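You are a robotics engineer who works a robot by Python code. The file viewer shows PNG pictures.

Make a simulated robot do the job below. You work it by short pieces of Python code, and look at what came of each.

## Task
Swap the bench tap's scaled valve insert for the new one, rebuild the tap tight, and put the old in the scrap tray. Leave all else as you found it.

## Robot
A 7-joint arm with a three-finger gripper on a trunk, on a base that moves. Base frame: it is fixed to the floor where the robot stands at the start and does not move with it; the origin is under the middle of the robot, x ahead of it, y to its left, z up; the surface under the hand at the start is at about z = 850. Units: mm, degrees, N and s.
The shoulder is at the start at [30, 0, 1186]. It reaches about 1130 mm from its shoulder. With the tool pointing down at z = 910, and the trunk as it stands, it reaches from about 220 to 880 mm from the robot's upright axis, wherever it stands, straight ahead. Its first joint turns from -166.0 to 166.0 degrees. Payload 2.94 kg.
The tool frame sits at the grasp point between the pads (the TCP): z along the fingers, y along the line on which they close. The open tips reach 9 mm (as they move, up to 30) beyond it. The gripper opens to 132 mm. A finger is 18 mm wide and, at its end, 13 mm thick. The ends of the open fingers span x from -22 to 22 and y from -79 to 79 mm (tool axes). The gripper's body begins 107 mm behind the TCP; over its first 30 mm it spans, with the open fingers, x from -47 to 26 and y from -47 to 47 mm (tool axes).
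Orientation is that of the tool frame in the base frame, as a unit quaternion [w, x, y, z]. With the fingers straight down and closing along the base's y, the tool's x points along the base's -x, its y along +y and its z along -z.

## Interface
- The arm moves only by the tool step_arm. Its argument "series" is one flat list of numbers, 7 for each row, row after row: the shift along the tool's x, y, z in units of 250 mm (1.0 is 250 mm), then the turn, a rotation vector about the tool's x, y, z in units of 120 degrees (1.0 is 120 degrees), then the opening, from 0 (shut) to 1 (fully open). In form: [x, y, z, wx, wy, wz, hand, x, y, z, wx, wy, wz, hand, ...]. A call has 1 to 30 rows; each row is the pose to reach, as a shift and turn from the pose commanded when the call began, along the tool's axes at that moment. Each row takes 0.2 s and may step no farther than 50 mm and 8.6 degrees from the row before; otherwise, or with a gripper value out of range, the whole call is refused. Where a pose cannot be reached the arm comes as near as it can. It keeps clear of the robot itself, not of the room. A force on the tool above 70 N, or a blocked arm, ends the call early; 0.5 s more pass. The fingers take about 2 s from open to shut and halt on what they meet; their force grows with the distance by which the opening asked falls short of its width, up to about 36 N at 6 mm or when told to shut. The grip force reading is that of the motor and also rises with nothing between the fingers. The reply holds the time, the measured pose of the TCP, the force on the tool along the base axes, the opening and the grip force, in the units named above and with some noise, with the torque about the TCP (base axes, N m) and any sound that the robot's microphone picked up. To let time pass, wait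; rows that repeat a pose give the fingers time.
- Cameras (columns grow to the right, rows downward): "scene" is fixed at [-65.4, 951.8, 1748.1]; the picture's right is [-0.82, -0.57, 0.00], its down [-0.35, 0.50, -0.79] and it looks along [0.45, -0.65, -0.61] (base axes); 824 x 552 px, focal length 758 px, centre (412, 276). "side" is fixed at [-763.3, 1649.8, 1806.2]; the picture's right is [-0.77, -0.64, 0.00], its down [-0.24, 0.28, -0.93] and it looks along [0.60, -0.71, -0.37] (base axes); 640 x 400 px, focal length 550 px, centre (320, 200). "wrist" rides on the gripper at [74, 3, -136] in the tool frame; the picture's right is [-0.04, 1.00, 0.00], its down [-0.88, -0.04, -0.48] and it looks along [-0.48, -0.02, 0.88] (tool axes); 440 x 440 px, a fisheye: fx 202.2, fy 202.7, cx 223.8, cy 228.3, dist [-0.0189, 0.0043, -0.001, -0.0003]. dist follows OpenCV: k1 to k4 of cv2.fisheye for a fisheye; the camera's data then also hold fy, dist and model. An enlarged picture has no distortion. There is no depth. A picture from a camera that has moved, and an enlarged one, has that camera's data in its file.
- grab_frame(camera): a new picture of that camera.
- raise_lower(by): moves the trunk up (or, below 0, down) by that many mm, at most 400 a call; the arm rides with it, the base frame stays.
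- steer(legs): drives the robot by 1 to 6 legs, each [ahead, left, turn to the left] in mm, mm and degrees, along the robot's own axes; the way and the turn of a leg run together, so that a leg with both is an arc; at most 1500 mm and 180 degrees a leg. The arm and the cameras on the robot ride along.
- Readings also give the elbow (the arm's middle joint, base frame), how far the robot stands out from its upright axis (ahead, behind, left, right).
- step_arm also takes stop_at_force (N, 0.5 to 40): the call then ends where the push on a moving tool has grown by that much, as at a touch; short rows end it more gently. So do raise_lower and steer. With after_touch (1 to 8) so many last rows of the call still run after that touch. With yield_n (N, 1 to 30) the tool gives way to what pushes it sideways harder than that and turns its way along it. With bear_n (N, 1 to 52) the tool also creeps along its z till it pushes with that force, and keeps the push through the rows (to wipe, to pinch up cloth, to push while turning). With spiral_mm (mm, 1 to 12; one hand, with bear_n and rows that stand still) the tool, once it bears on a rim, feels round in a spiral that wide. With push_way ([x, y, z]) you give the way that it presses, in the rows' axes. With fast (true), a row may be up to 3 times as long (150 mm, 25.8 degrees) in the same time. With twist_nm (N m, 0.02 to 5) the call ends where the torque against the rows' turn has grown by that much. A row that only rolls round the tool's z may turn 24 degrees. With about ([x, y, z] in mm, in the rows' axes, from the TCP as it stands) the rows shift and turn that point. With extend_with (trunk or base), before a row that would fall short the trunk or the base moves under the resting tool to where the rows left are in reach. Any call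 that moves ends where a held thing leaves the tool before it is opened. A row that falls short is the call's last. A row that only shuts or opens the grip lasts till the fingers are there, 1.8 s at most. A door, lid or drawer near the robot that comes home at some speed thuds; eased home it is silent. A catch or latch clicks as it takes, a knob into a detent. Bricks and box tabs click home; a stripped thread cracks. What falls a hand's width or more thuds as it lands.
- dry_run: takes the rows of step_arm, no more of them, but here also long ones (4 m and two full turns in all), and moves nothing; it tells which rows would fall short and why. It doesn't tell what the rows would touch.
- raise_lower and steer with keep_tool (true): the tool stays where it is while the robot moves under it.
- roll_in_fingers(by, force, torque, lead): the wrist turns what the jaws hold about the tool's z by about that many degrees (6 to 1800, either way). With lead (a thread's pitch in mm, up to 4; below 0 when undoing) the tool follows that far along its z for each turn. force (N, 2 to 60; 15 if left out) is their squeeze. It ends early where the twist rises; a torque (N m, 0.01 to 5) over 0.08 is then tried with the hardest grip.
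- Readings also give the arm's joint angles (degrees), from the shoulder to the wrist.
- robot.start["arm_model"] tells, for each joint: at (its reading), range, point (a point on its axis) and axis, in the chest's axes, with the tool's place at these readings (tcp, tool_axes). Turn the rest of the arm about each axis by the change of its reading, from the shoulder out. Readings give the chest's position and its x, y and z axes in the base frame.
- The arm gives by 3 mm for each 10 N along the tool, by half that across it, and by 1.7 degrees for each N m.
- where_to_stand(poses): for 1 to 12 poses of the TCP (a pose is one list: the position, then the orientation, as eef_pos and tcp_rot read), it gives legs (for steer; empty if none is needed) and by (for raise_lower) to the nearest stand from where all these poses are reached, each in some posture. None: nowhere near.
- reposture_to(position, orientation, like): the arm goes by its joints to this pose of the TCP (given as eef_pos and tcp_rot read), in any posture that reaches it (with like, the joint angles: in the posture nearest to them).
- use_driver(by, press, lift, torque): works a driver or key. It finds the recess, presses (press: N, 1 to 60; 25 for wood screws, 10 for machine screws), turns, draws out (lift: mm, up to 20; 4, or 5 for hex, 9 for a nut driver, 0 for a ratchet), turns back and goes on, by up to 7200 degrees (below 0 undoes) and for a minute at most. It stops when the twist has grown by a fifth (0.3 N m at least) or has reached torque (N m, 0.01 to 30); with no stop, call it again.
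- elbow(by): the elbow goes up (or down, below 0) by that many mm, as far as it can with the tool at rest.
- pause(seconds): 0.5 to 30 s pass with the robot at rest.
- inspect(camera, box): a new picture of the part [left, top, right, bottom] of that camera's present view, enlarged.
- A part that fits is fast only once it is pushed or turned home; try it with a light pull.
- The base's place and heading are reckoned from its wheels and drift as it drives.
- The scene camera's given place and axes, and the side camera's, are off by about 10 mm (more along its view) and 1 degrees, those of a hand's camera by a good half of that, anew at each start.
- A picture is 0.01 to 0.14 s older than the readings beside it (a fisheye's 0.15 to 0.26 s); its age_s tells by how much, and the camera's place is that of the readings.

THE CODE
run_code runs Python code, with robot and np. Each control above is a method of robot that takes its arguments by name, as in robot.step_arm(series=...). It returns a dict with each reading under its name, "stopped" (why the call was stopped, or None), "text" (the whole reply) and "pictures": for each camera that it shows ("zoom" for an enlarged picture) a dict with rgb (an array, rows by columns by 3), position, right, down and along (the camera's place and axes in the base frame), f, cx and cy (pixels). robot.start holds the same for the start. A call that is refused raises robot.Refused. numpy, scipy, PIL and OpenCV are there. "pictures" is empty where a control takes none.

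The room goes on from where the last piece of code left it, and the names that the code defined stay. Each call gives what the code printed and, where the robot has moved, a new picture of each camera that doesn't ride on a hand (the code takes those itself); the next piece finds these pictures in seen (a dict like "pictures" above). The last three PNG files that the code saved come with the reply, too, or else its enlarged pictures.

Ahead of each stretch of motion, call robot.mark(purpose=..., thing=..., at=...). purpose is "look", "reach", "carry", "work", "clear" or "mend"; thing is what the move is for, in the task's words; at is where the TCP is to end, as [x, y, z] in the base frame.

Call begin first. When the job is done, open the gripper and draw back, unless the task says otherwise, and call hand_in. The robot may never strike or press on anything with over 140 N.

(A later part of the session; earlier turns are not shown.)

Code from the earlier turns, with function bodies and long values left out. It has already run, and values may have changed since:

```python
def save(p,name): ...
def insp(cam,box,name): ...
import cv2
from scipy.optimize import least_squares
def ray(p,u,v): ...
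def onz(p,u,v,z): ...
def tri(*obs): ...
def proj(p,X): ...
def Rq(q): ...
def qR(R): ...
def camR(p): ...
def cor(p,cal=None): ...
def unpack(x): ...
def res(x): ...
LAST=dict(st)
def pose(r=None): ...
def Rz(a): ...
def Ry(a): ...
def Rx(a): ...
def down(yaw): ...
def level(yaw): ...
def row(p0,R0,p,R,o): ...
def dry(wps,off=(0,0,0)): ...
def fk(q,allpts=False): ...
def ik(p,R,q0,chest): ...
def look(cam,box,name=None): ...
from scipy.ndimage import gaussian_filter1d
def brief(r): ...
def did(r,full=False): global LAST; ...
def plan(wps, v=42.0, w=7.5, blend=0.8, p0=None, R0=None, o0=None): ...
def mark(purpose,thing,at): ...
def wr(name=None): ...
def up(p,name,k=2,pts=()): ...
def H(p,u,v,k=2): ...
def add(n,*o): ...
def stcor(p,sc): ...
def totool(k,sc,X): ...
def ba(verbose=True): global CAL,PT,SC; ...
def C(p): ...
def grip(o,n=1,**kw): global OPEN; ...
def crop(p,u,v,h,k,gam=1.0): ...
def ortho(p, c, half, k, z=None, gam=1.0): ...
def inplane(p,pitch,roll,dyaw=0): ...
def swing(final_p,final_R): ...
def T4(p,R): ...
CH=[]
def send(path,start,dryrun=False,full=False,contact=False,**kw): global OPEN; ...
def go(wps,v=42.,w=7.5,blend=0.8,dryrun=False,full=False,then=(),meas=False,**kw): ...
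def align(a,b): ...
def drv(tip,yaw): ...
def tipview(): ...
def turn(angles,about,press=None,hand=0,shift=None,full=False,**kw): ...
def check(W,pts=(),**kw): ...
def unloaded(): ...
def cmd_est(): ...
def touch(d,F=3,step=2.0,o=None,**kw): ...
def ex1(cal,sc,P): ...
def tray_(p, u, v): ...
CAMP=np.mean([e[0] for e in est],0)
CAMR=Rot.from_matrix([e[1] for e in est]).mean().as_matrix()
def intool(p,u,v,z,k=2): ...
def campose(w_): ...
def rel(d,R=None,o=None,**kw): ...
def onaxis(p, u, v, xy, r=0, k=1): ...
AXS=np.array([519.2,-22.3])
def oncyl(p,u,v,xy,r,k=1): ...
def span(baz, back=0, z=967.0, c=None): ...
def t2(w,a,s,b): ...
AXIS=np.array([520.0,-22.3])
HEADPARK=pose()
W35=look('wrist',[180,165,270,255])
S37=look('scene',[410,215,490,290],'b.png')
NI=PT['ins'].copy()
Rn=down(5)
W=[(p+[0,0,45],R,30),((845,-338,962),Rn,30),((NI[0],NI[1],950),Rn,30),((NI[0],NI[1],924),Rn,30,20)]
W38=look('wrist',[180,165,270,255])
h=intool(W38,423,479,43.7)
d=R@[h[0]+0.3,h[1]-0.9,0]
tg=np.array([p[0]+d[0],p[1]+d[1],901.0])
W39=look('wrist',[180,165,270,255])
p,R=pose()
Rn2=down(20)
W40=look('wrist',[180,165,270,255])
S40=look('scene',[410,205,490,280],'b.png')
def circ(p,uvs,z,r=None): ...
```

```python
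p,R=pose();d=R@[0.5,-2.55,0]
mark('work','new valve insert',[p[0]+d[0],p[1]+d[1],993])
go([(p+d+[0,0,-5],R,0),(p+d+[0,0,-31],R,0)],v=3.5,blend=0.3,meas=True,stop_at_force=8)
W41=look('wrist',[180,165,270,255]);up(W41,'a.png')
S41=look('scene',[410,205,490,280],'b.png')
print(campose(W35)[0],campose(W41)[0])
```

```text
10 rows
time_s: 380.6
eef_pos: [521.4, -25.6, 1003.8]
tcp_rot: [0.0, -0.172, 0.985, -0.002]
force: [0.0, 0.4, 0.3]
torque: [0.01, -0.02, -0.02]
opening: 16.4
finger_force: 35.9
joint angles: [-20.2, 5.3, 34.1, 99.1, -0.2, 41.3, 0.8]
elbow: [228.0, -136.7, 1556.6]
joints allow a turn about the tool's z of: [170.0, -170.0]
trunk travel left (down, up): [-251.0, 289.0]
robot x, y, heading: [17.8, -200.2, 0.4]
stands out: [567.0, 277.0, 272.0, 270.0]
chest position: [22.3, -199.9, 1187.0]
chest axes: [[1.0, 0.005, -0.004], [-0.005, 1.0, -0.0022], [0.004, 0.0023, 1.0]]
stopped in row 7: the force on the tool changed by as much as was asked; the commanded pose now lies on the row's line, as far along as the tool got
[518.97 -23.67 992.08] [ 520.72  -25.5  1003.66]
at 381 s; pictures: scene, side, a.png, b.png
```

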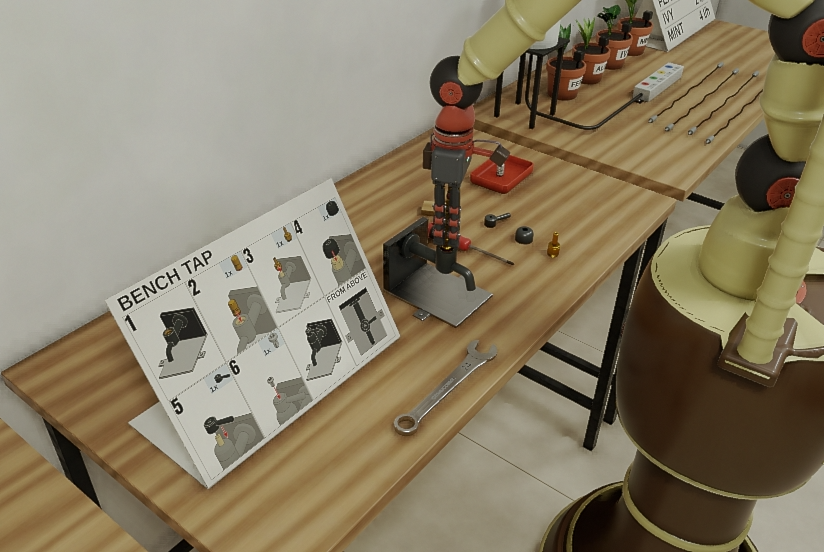

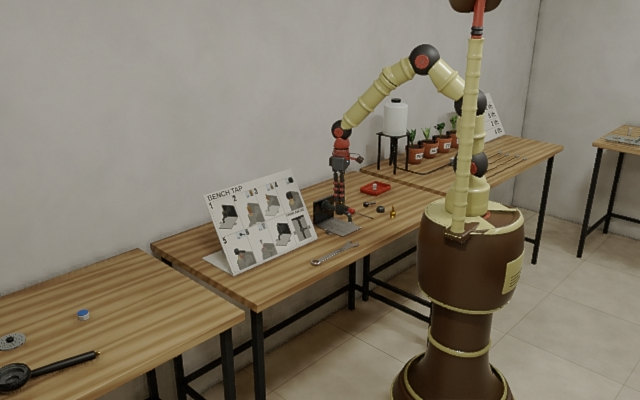

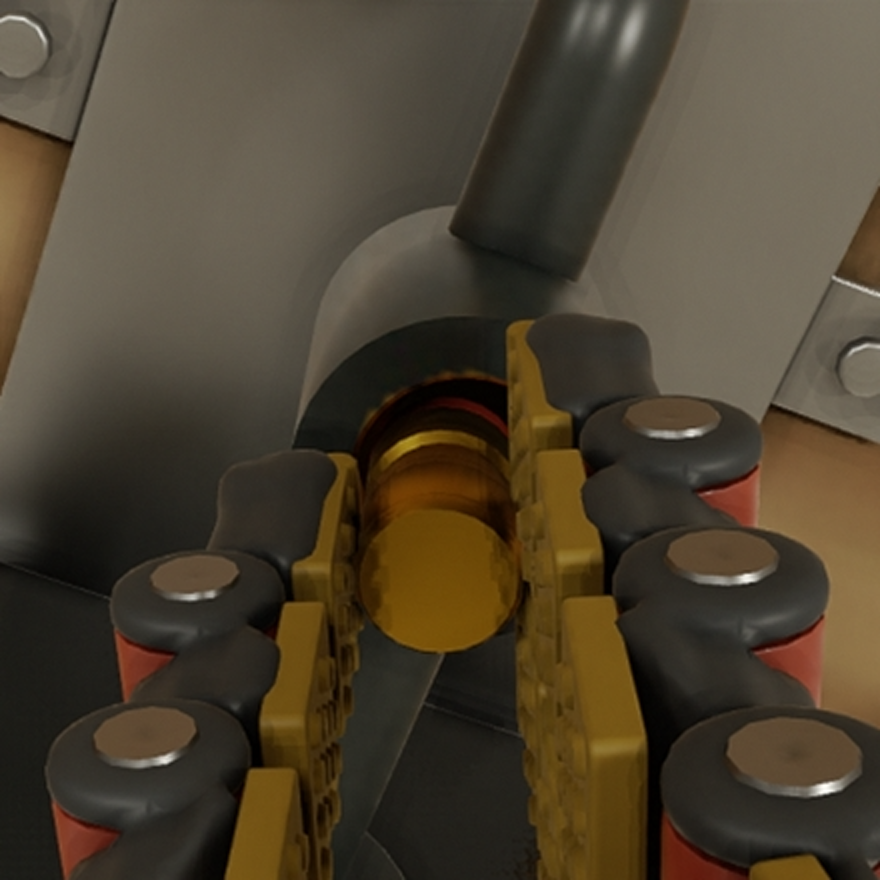

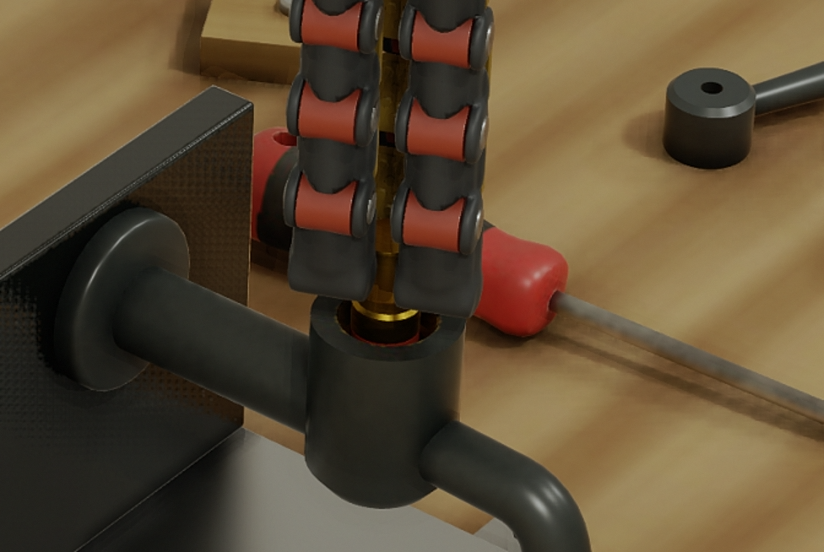

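```python
b=circ(W41,[(295,440),(310,395),(360,345),(420,320),(460,316),(503,320)],42.7,19);print(b)
b2=circ(W41,[(358,450),(385,408),(420,385),(460,377),(505,386)],42.7);print(b2)
p,R=pose();e=b[0]-np.array([-1.3,1.1]);print(e)
d=R@[e[0],e[1],0]
go([(p+d*0.5+[0,0,0.8],R,0),(p+d+[0,0,0.3],R,0),(p+d+[0,0,-15],R,0)],v=1.6,blend=0.2,meas=True,stop_at_force=8)
W42=look('wrist',[180,165,270,255]);up(W42,'a.png')
S42=look('scene',[410,205,490,280],'b.png')
```

```text
(array([-0.29,  3.23]), array([-0.25,  0.19,  0.11,  0.02, -0.09, -0.06]))
(array([ 0.16,  3.16, 11.67]), array([ 0.03, -0.06,  0.02,  0.04, -0.03]))
[1.01 2.13]
12 rows
time_s: 383.6
eef_pos: [519.1, -22.8, 993.8]
tcp_rot: [0.0, -0.172, 0.985, -0.003]
force: [0.2, 0.2, -0.2]
torque: [-0.01, -0.01, -0.06]
opening: 16.4
finger_force: 35.9
joint angles: [-20.5, 5.8, 34.7, 99.1, -0.2, 40.1, 1.1]
elbow: [235.9, -132.5, 1553.8]
joints allow a turn about the tool's z of: [170.0, -170.0]
trunk travel left (down, up): [-251.0, 289.0]
robot x, y, heading: [17.8, -200.2, 0.4]
stands out: [565.0, 277.0, 272.0, 270.0]
chest position: [22.2, -200.0, 1187.0]
chest axes: [[1.0, 0.0049, -0.004], [-0.005, 1.0, -0.0022], [0.004, 0.0022, 1.0]]
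stopped in row 12: the force on the tool changed by as much as was asked; the commanded pose now lies on the row's line, as far along as the tool got
at 384 s; pictures: scene, side, a.png, b.png
```

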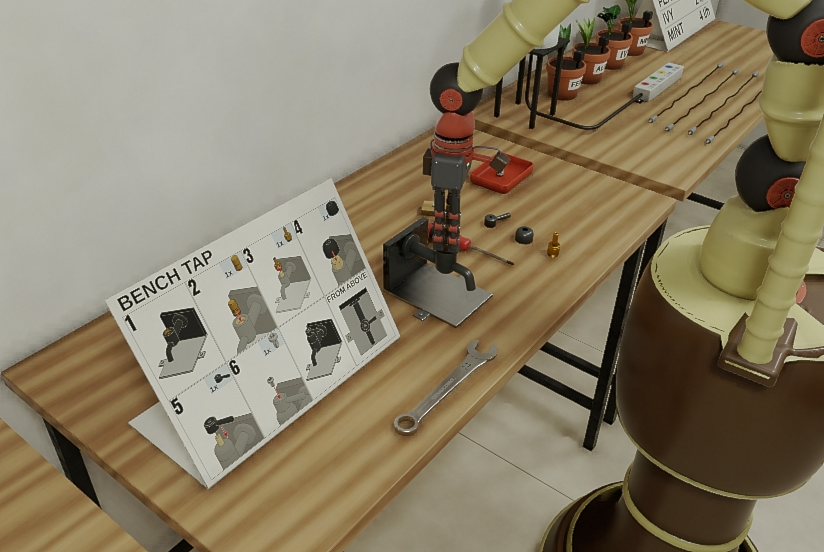

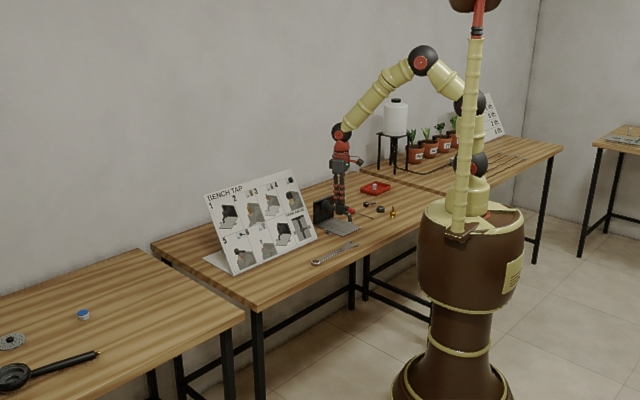

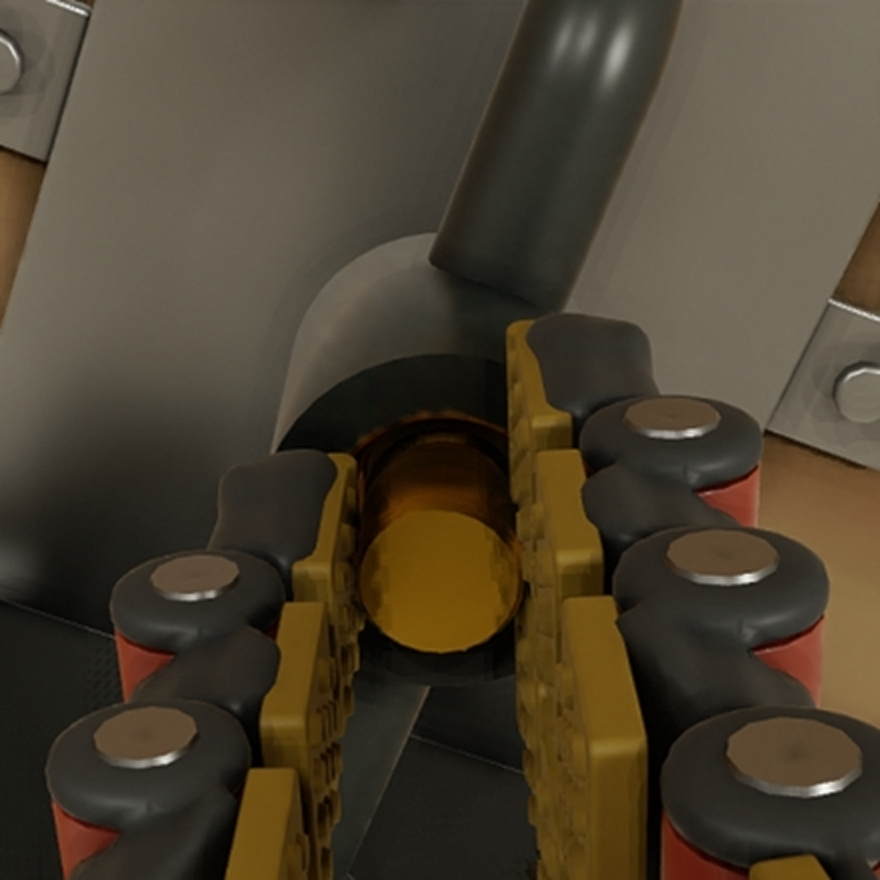

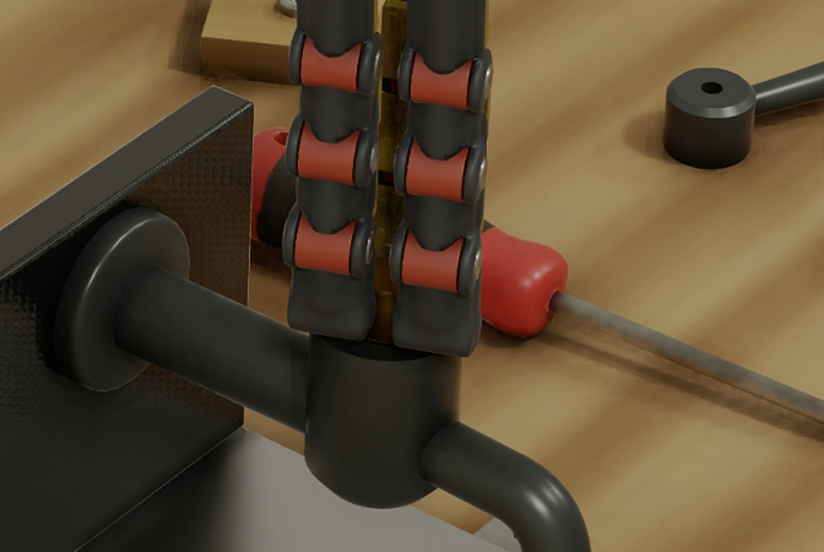

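```python
r=did(robot.step_arm(series=[0,0,0,0,0,0,0]*5,bear_n=15),True);CH.clear()
W43=look('wrist',[180,165,270,255]);up(W43,'a.png')
print(circ(W43,[(285,437),(350,380),(440,355),(500,364)],32,19))
```

```text
time_s: 384.7
eef_pos: [519.6, -23.0, 993.4]
tcp_rot: [0.001, -0.172, 0.985, -0.001]
force: [-2.4, -0.4, 15.7]
mean force: [-1.92, -0.21, 13.2]
torque: [-0.09, 0.05, -0.01]
opening: 16.4
finger_force: 35.8
joint angles: [-20.5, 6.2, 34.7, 98.8, -0.3, 40.0, 1.2]
elbow: [234.5, -129.2, 1553.1]
joints allow a turn about the tool's z of: [170.0, -170.0]
trunk travel left (down, up): [-251.0, 289.0]
robot x, y, heading: [17.8, -200.2, 0.4]
stands out: [565.0, 277.0, 271.0, 270.0]
chest position: [20.4, -200.8, 1186.7]
chest axes: [[1.0, 0.0049, -0.0022], [-0.0049, 1.0, -0.0016], [0.0022, 0.0016, 1.0]]
(array([-0.8 ,  1.08]), array([ 0.07, -0.12,  0.07,  0.  ]))
at 385 s; pictures: scene, side, a.png
```

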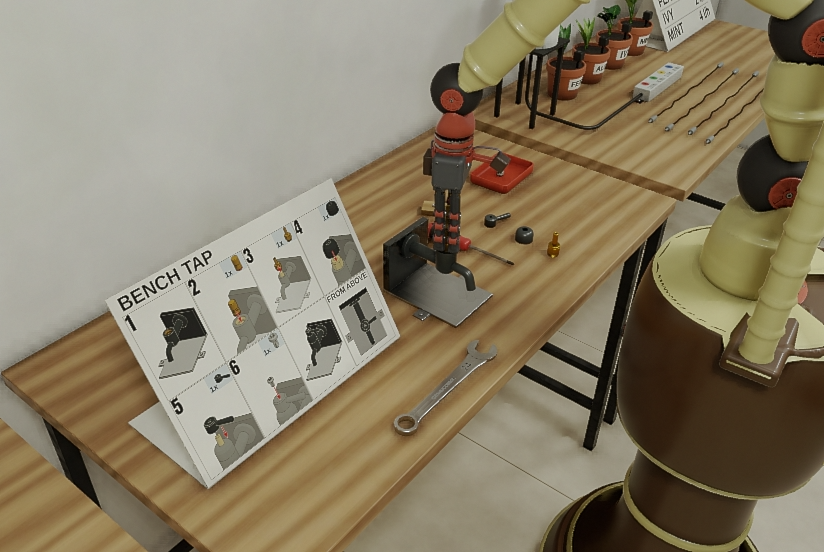

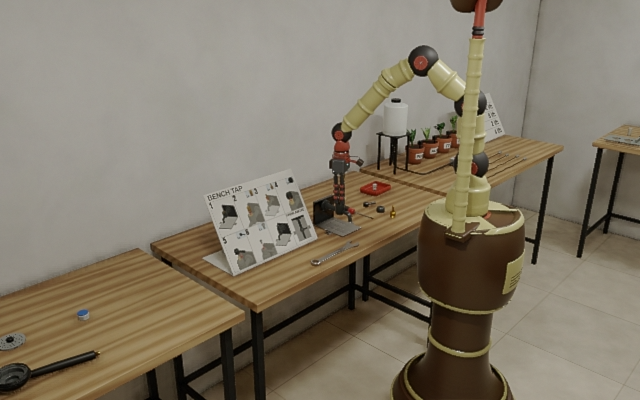

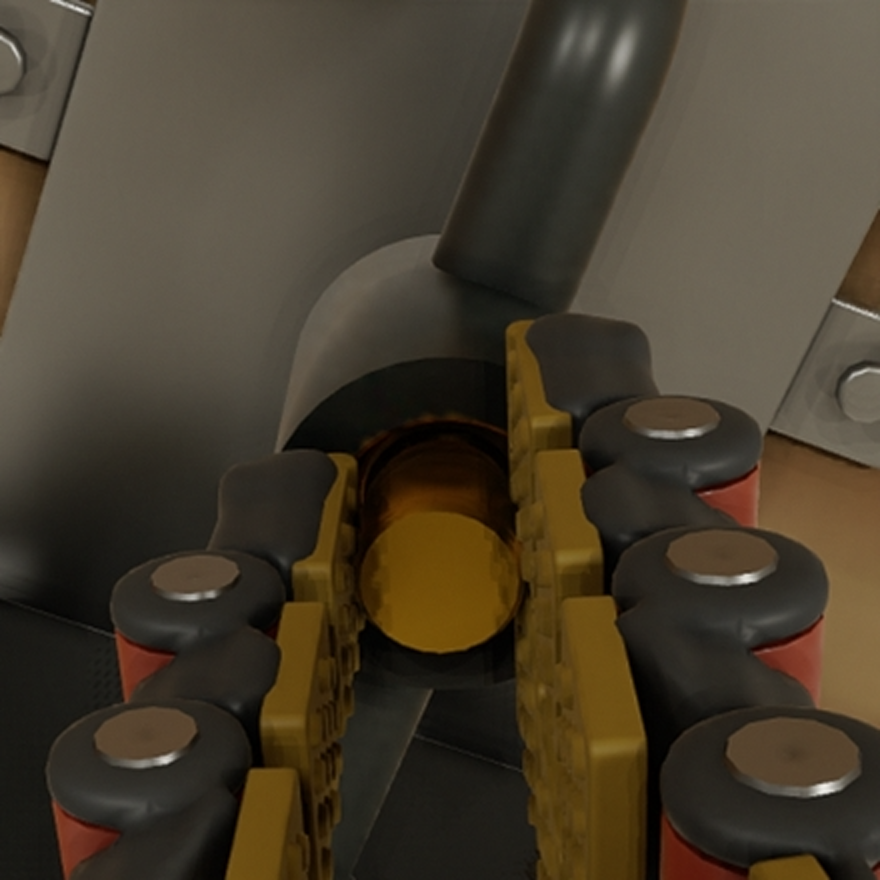

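```python
mark('clear','new valve insert',pose()[0]+[0,0,35])
r=did(robot.step_arm(series=[0,0,-4/250,0,0,0,0, 0,0,-4/250,0,0,0,28/132]));OPEN=28;CH.clear()
p,R=pose();P_,R_=HEADPARK
mark('reach','headgear',P_)
go([(p+[0,0,38],R,28,25),((470,-140,1020),down(62),34),(P_+[3,10,85],R_,37),(P_+[0,0,70],R_,37),(P_+[0,0,24],R_,37,25)])
W44=look('wrist',[180,165,270,255]);up(W44,'a.png')
S44=look('scene',[410,215,490,290],'b.png')
```

```text
t 385.7 pos [520.0, -24.4, 990.9] q [0.001, -0.172, 0.985, -0.001] F [0.6, -1.2, 2.0] T [-0.01, -0.02, 0.01] open 28.1 grip 0.1 stop None
   joints [-20.5, 6.0, 34.8, 99.1, -0.4, 39.7, 1.3]
19 rows
t 389.7 pos [416.7, -268.6, 914.8] q [-0.002, 0.82, -0.573, -0.002] F [0.7, -0.5, 0.0] T [-0.01, 0.01, 0.02] open 37.1 grip 0.0 stop None
   joints [11.0, -2.5, 44.8, 114.7, 0.6, 23.0, -121.4]
   err [0.1 0.7 0.3] [0.23 0.12 0.  ]
at 390 s; pictures: scene, side, a.png, b.png
```

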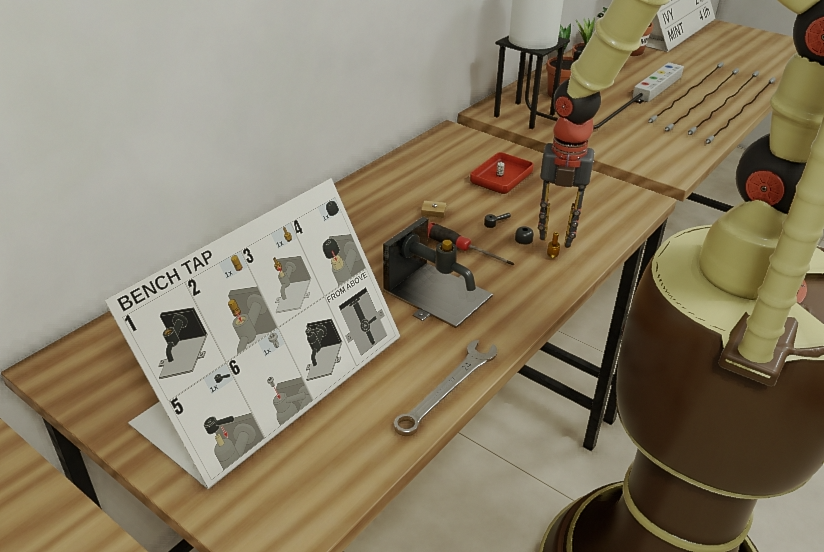

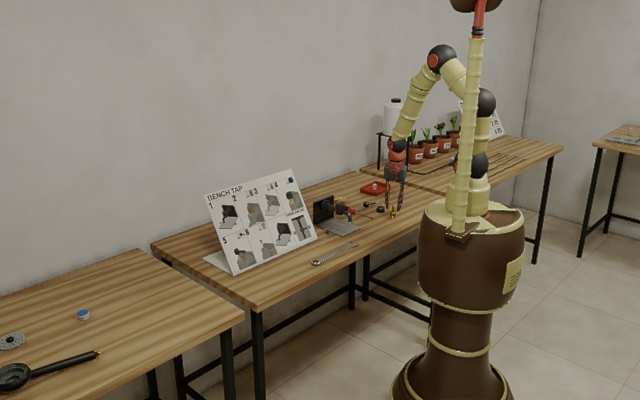

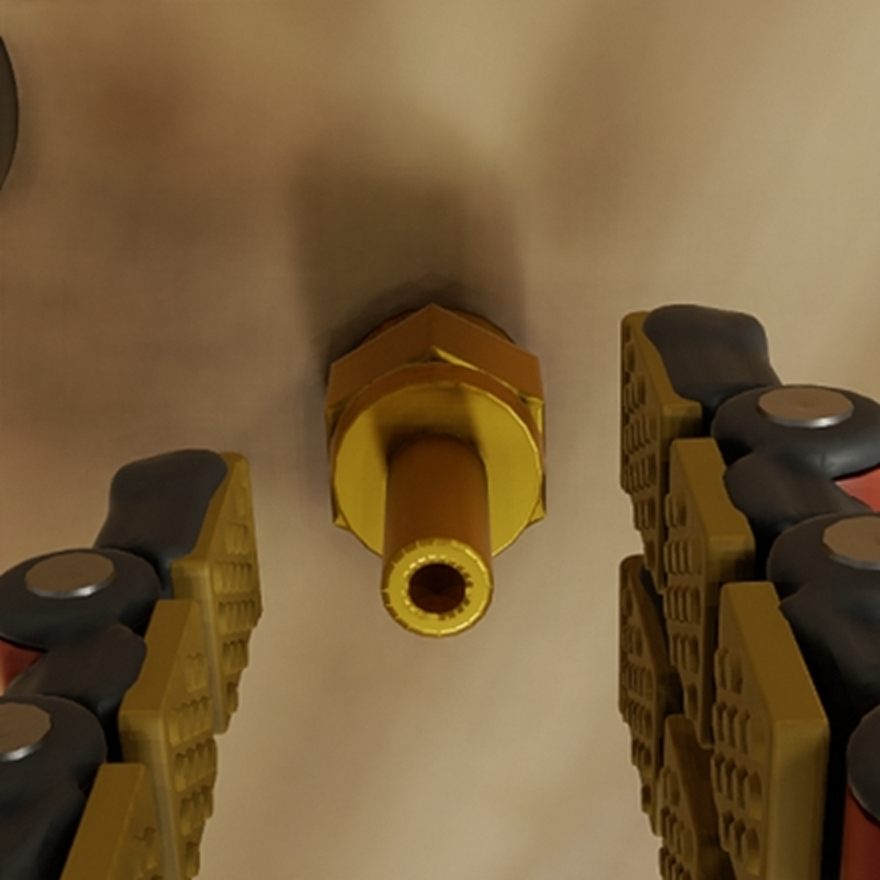

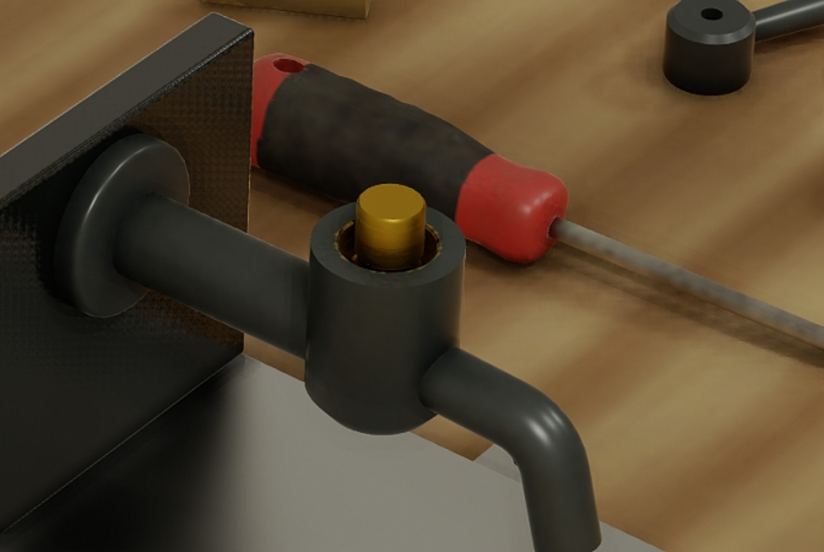

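```python
h=intool(W44,437,588,16);c=circ(W44,[(335,480),(437,381),(541,480),(370,405),(505,405)],42.8);print(h,c)
p,R=pose();d=R@[h[0]+0.3,h[1]-0.4,0];tg=np.array([p[0]+d[0],p[1]+d[1],890.0])
go([(tg,R,32)],v=14,blend=0.5,meas=True,then=[0])
p,R=pose();Rh2=down(130)
mark('carry','headgear',[*AXIS,1001])
go([(p+[0,0,50],R,0,30),((465,-150,1030),down(120),0),((512,-40,1055),Rh2,0),((520.2,-22.6,1046),Rh2,0),((520.2,-22.6,1020),Rh2,0,18)])
W45=look('wrist',[180,165,270,255]);up(W45,'a.png')
S45=look('scene',[410,205,490,280],'b.png')
D45=look('side',[315,175,365,220],'c.png')
```

```text
[ 0.36  0.59 16.  ] (array([ 0.17,  0.6 , 11.26]), array([-0.01,  0.05,  0.02, -0.01, -0.06]))
4 rows
t 391.9 pos [416.1, -269.7, 889.9] q [-0.001, 0.82, -0.573, -0.001] F [0.8, -0.9, 1.1] T [-0.01, -0.03, -0.02] open 24.4 grip 36.2 stop None
   joints [11.1, 0.1, 46.7, 113.4, 0.9, 19.7, -121.8]
   err [-0.65 -0.41 -0.1 ] [-0.16 -0.03  0.  ]
13 rows
t 395.3 pos [518.4, -22.0, 1019.0] q [-0.002, 0.906, -0.424, 0.002] F [-0.1, -0.1, -0.4] T [0.03, 0.03, -0.03] open 24.4 grip 36.3 stop None
   joints [-20.5, 4.2, 33.0, 99.5, 0.0, 42.8, -109.0]
   err [-1.8  0.6 -1. ] [ 0.11 -0.3  -0.16]
at 395 s; pictures: scene, side, a.png, b.png, c.png
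```

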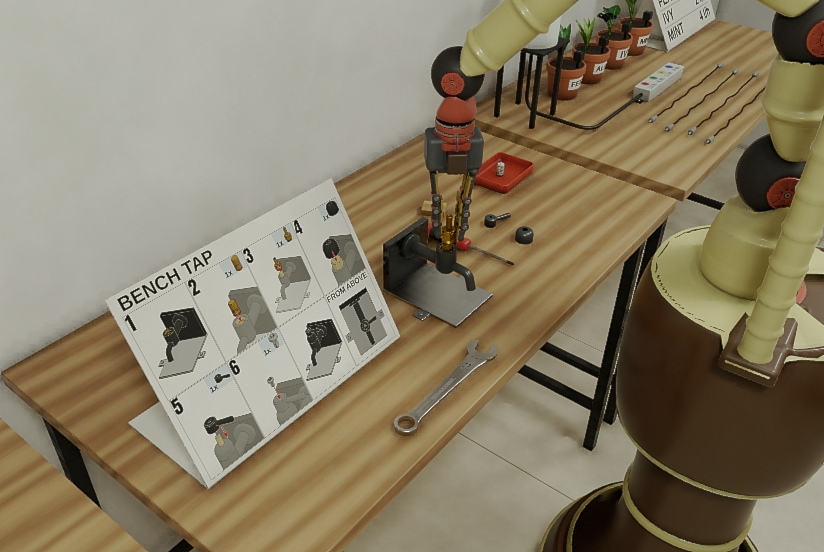

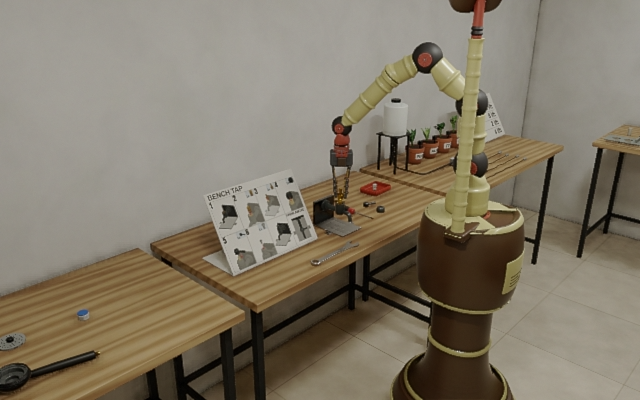

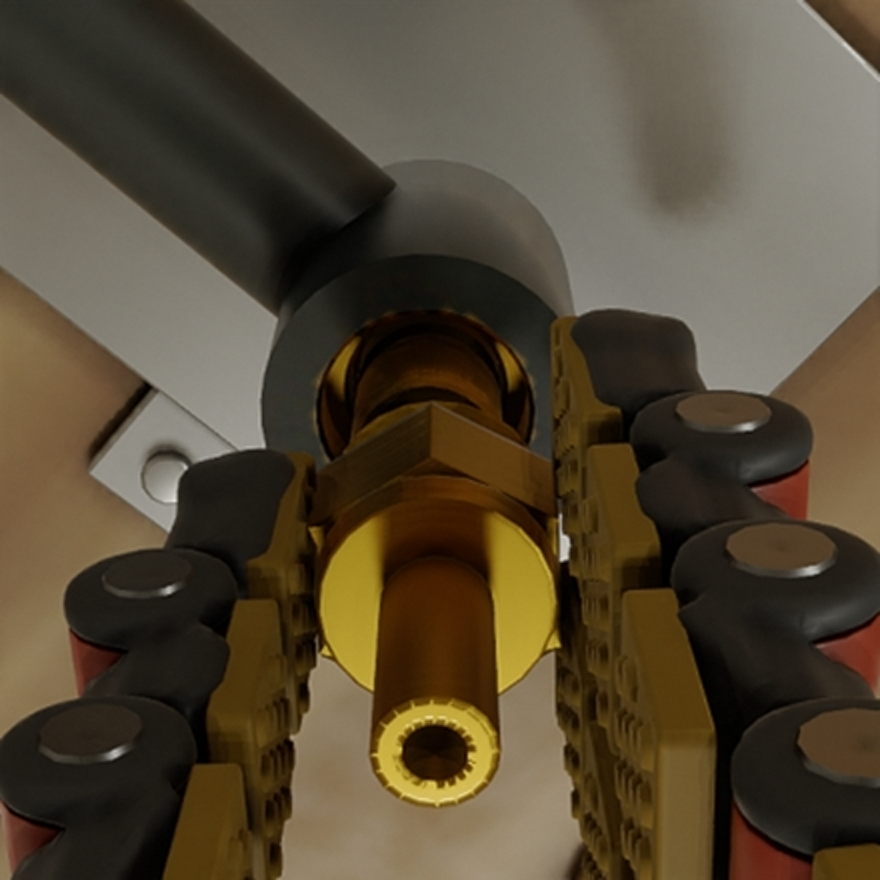

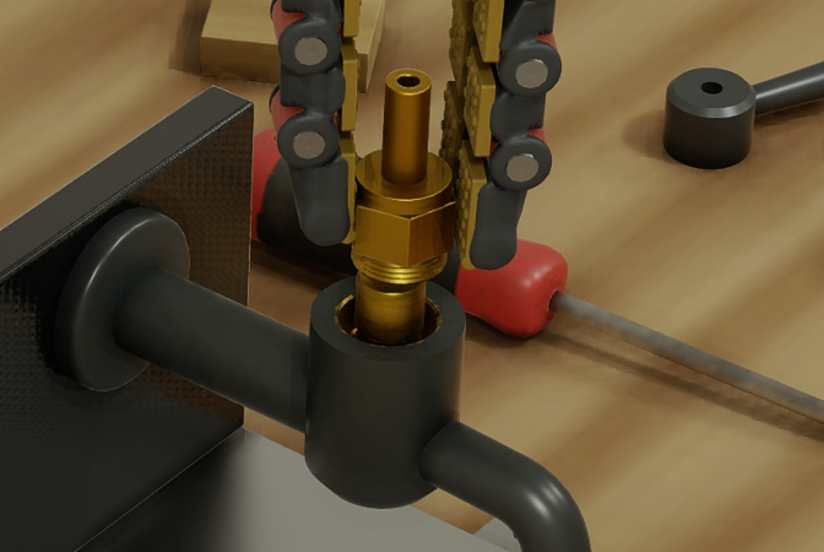

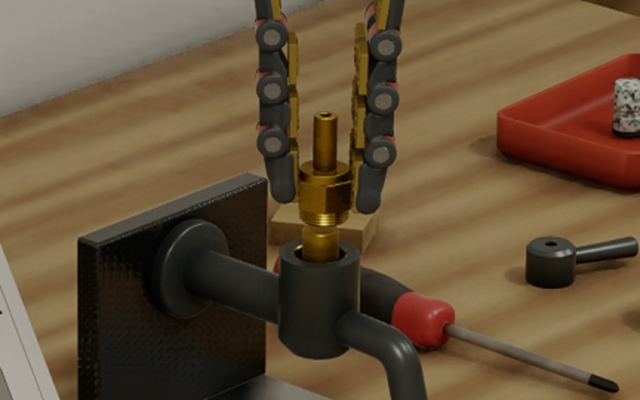

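```python
p,R=pose()
sp,e=t2(W45,(436,752),S45,(408,80));print('spindle top',sp,e, onaxis(S45,408,80,AXS),onaxis(S45,402,178,AXS))
print('body',circ(W45,[(262,400),(278,335),(330,280),(425,254),(500,272),(545,305)],58,19))
print('bore',circ(W45,[(318,410),(335,355),(375,322),(427,310),(490,327),(535,405)],58))
for z in (-10,-9,-8): print('spindle',intool(W45,436,752,z))
print('collar',circ(W45,[(321,600),(345,535),(437,497),(525,530),(556,600)],17.5))
print('hex foot corner',intool(W45,432,402,32.3))
```

```text
spindle top [ 516.17  -20.84 1030.93] [0.4, 0.4] (array([ 517.96,  -23.04, 1029.14]), -1.4423391640135865) (array([ 518.02,  -23.  , 1001.38]), -1.371191144061852)
body (array([ 1.83, -1.  ]), array([-0.21,  0.1 ,  0.1 , -0.03, -0.05, -0.06]))
bore (array([ 1.76, -0.66, 12.63]), array([-0.  ,  0.07, -0.06, -0.09,  0.13, -0.05]))
spindle [ -2.07   0.48 -10.  ]
spindle [-2.69  0.46 -9.  ]
spindle [-3.31  0.43 -8.  ]
collar (array([-2.14,  0.6 , 11.53]), array([-0.06,  0.11, -0.08,  0.02,  0.01]))
hex foot corner [13.19  0.5  32.3 ]
at 395 s; pictures: none, as the robot has not moved
```

```python
p,R=pose();d=np.array([3.0,-1.6,0])*0.7
go([(p+d+[0,0,-3.5],R,0)],v=2.5,blend=0.3,meas=True)
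W46=look('wrist',[180,165,270,255]);up(W46,'a.png')
S46=look('scene',[410,205,490,280],'b.png')
def edgefit(p,z,r,c0,angs,w=2.0,k=1):
    # follow the strongest radial edge near a circle in the tool frame
    im=p['rgb'].astype(np.float32);pts=[]
    def pr(X):
        c=CAMR.T@(X-CAMP);return p['cx']+p['f']*c[0]/c[2]-.5,p['cy']+p['f']*c[1]/c[2]-.5
    for a in np.radians(angs):
        rr=np.linspace(r-w,r+w,61);uv=np.array([pr(np.array([c0[0]+q*np.cos(a),c0[1]+q*np.sin(a),z])) for q in rr],np.float32)
        s=cv2.remap(im,uv[None,:,0],uv[None,:,1],cv2.INTER_LINEAR)[0]
        g=np.linalg.norm(gaussian_filter1d(s,2,axis=0,order=1),axis=1);q=rr[np.argmax(g)]
        pts.append([c0[0]+q*np.cos(a),c0[1]+q*np.sin(a)])
    P=np.array(pts);s=least_squares(lambda x:np.linalg.norm(P-x,axis=1)-r,np.array(c0,float),loss='soft_l1',f_scale=.2)
    return s.x,np.std(s.fun).round(2)
print(edgefit(W45,58,19,(1.8,-1),np.arange(-80,41,5)))
print(edgefit(W46,pose()[0][2]-961,19,(-0.5,0),np.arange(-80,36,5),3))
```

```text
3 rows
t 396.1 pos [521.1, -23.5, 1015.9] q [-0.001, 0.906, -0.424, 0.002] F [-0.8, -0.1, -0.7] T [-0.01, -0.01, -0.02] open 24.4 grip 35.9 stop None
   joints [-20.4, 4.7, 33.1, 99.3, 0.0, 42.6, -109.2]
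   err [ 0.6  -0.38  0.4 ] [-0.1   0.05 -0.  ]
(array([ 1.84, -0.99]), np.float64(0.35))
(array([ 1.02, -0.6 ]), np.float64(0.15))
at 396 s; pictures: scene, side, a.png, b.png
```

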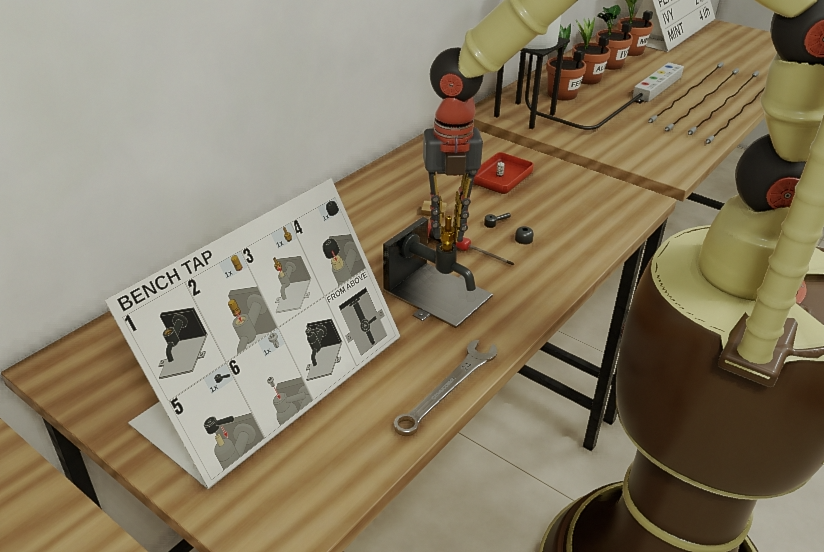

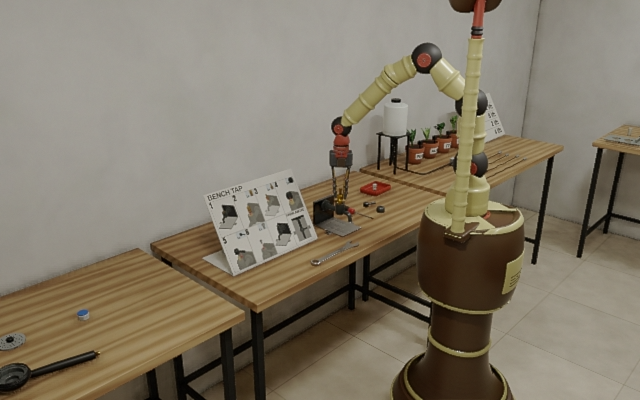

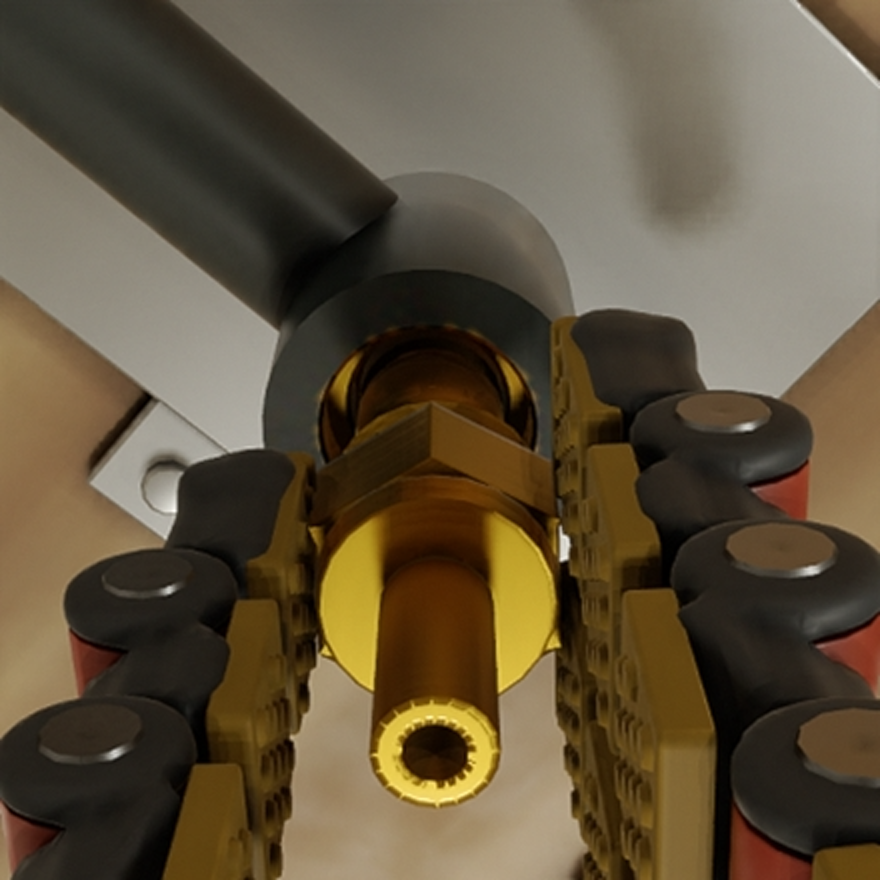

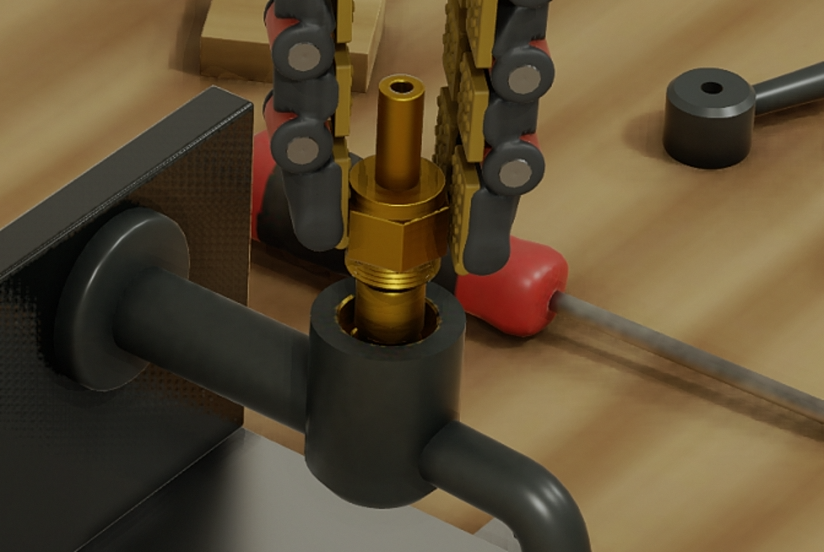

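```python
W47=look('wrist',[180,165,270,255]);up(W47,'a.png');print(W46['age_s'],W47['age_s'],np.abs(W47['rgb'].astype(int)-W46['rgb']).mean())
print(edgefit(W47,pose()[0][2]-961,19,(-0.5,0),np.arange(-80,36,5),3))
S47=look('scene',[410,205,490,280],'b.png')
print(onaxis(S47,401,86,AXS),W47['position'],W46['position'])
```

```text
0.237 0.237 9.16640668044077
(array([ 1.03, -0.6 ]), np.float64(0.15))
(array([ 519.32,  -22.23, 1027.36]), 0.13487581045807331) [ 565.7  -81.5 1153.3] [ 565.7  -81.5 1153.3]
at 396 s; pictures: a.png, b.png
```

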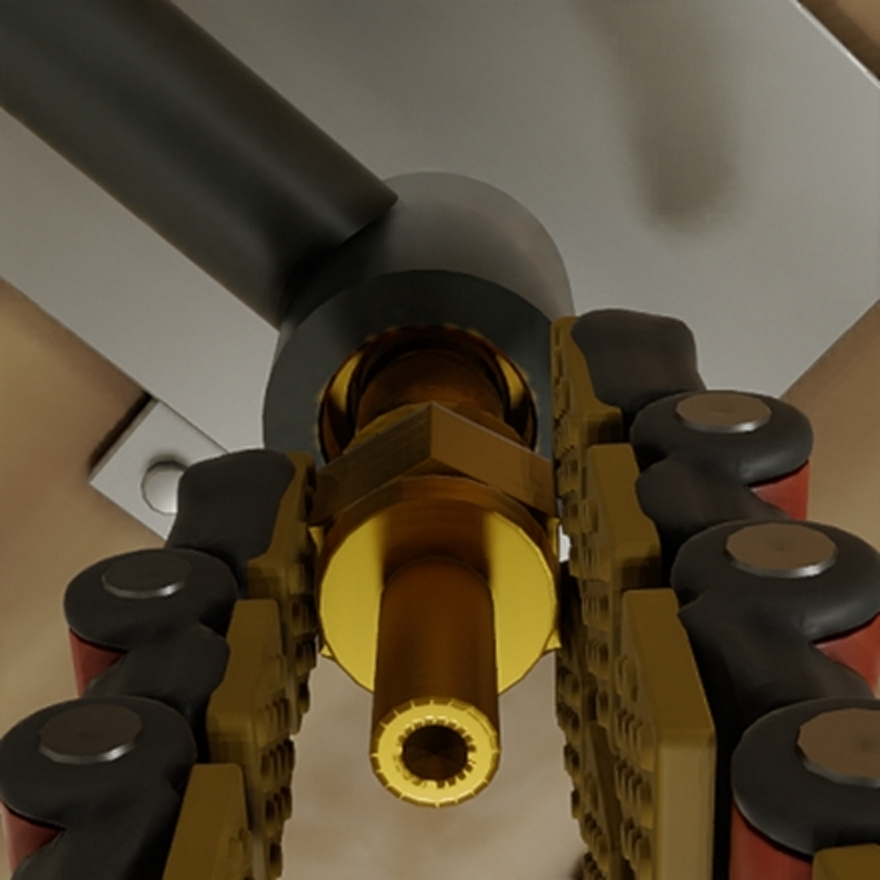

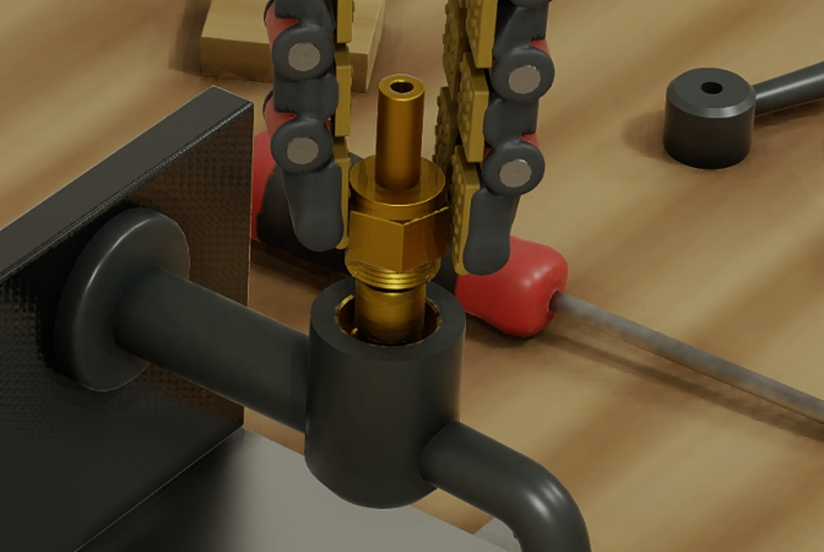

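```python
def settle():
    global LAST
    r=robot.pause(seconds=0.5);LAST=r;brief(r)
    if CH: CH[-1]=(CH[-1][0],T4(*pose()))
    return r
settle()
W47=look('wrist',[180,165,270,255]);up(W47,'a.png')
print(edgefit(W47,pose()[0][2]-961,19,(-0.5,0),np.arange(-80,36,5),3),campose(W47)[0])
S47=look('scene',[410,205,490,280],'b.png')
```

```text
t 396.6 pos [520.8, -23.6, 1016.1] q [-0.001, 0.906, -0.424, 0.002] F [0.5, 0.5, -1.3] T [-0.02, -0.04, 0.0] open 24.4 grip 35.8 stop None
   joints [-20.4, 4.6, 33.1, 99.3, 0.0, 42.5, -109.2]
(array([ 0.02, -0.17]), np.float64(0.36)) [ 520.61  -22.69 1016.83]
at 397 s; pictures: scene, side, a.png, b.png
```

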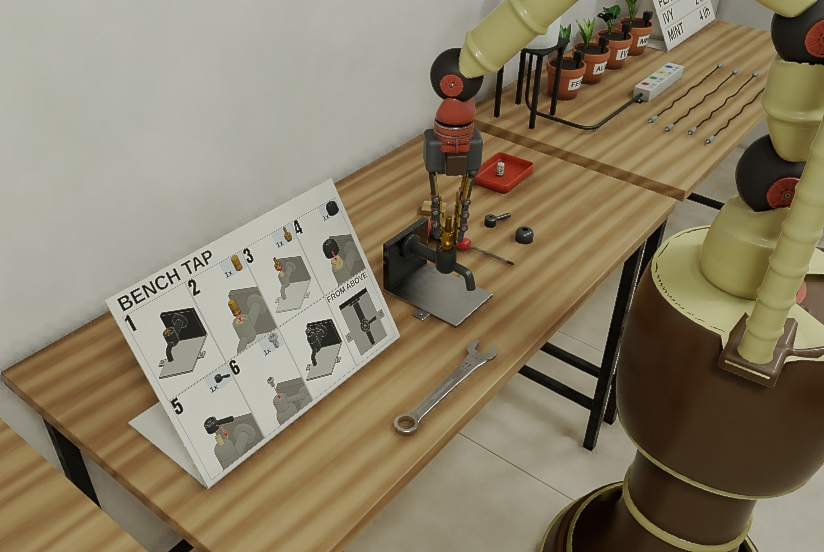

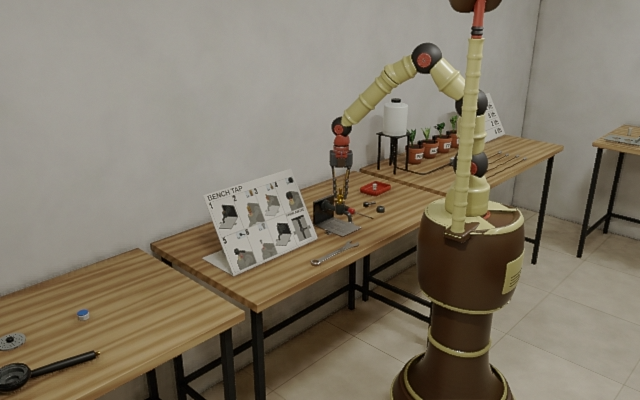

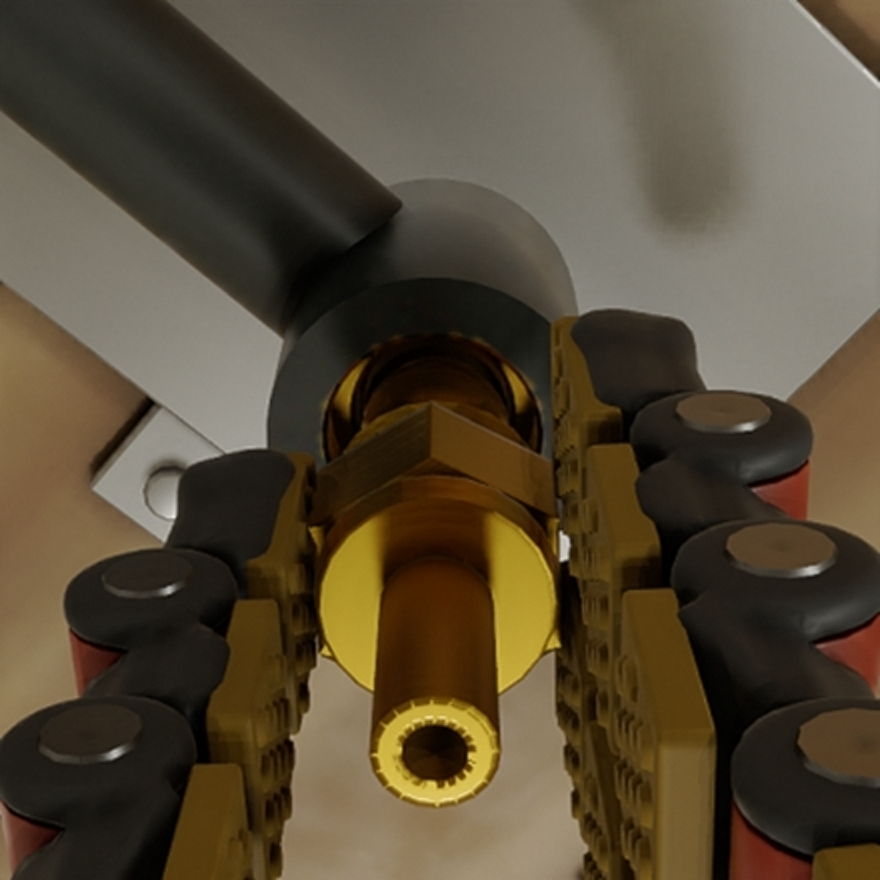

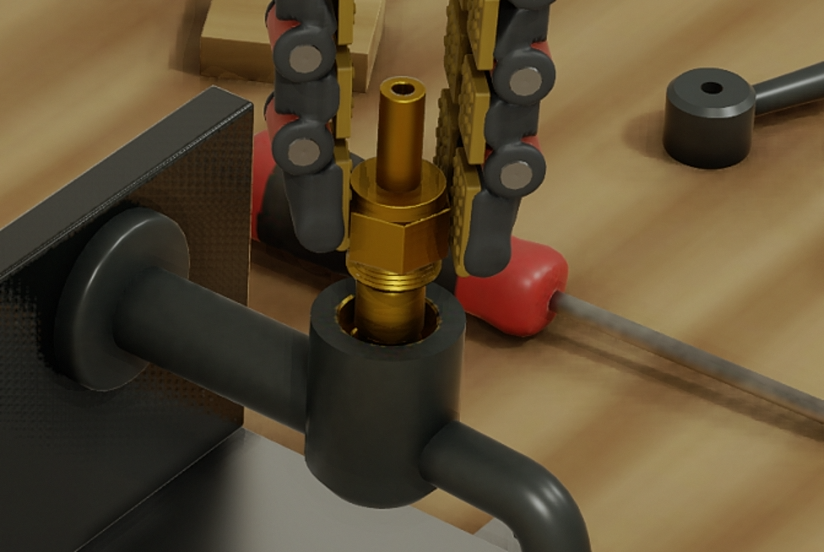

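```python
p,R=pose();d=R@[1.1,-0.5,0]
mark('work','headgear',[p[0]+d[0],p[1]+d[1],999])
go([(p+d+[0,0,-1],R,0),(p+d+[0,0,-22],R,0)],v=2.5,blend=0.3,meas=True,stop_at_force=6)
S48=look('scene',[410,205,490,280],'b.png')
W48=look('wrist',[180,165,270,255]);up(W48,'a.png')
```

```text
10 rows
time_s: 399.3
eef_pos: [522.1, -23.2, 998.4]
tcp_rot: [-0.002, 0.906, -0.424, 0.002]
force: [-0.2, -1.9, -0.9]
torque: [0.06, 0.02, -0.02]
opening: 24.4
finger_force: 35.7
joint angles: [-20.3, 6.0, 34.1, 99.0, 0.0, 40.5, -109.3]
elbow: [232.5, -130.1, 1554.8]
joints allow a turn about the tool's z of: [280.0, -60.0]
trunk travel left (down, up): [-251.0, 289.0]
robot x, y, heading: [17.8, -200.2, 0.4]
stands out: [571.0, 277.0, 272.0, 270.0]
chest position: [23.2, -200.5, 1185.7]
chest axes: [[1.0, 0.0049, -0.0038], [-0.0049, 1.0, -0.0019], [0.0038, 0.0019, 1.0]]
stopped in row 10: the force on the tool changed by as much as was asked; the commanded pose now lies on the row's line, as far along as the tool got
at 399 s; pictures: scene, side, b.png, a.png
```

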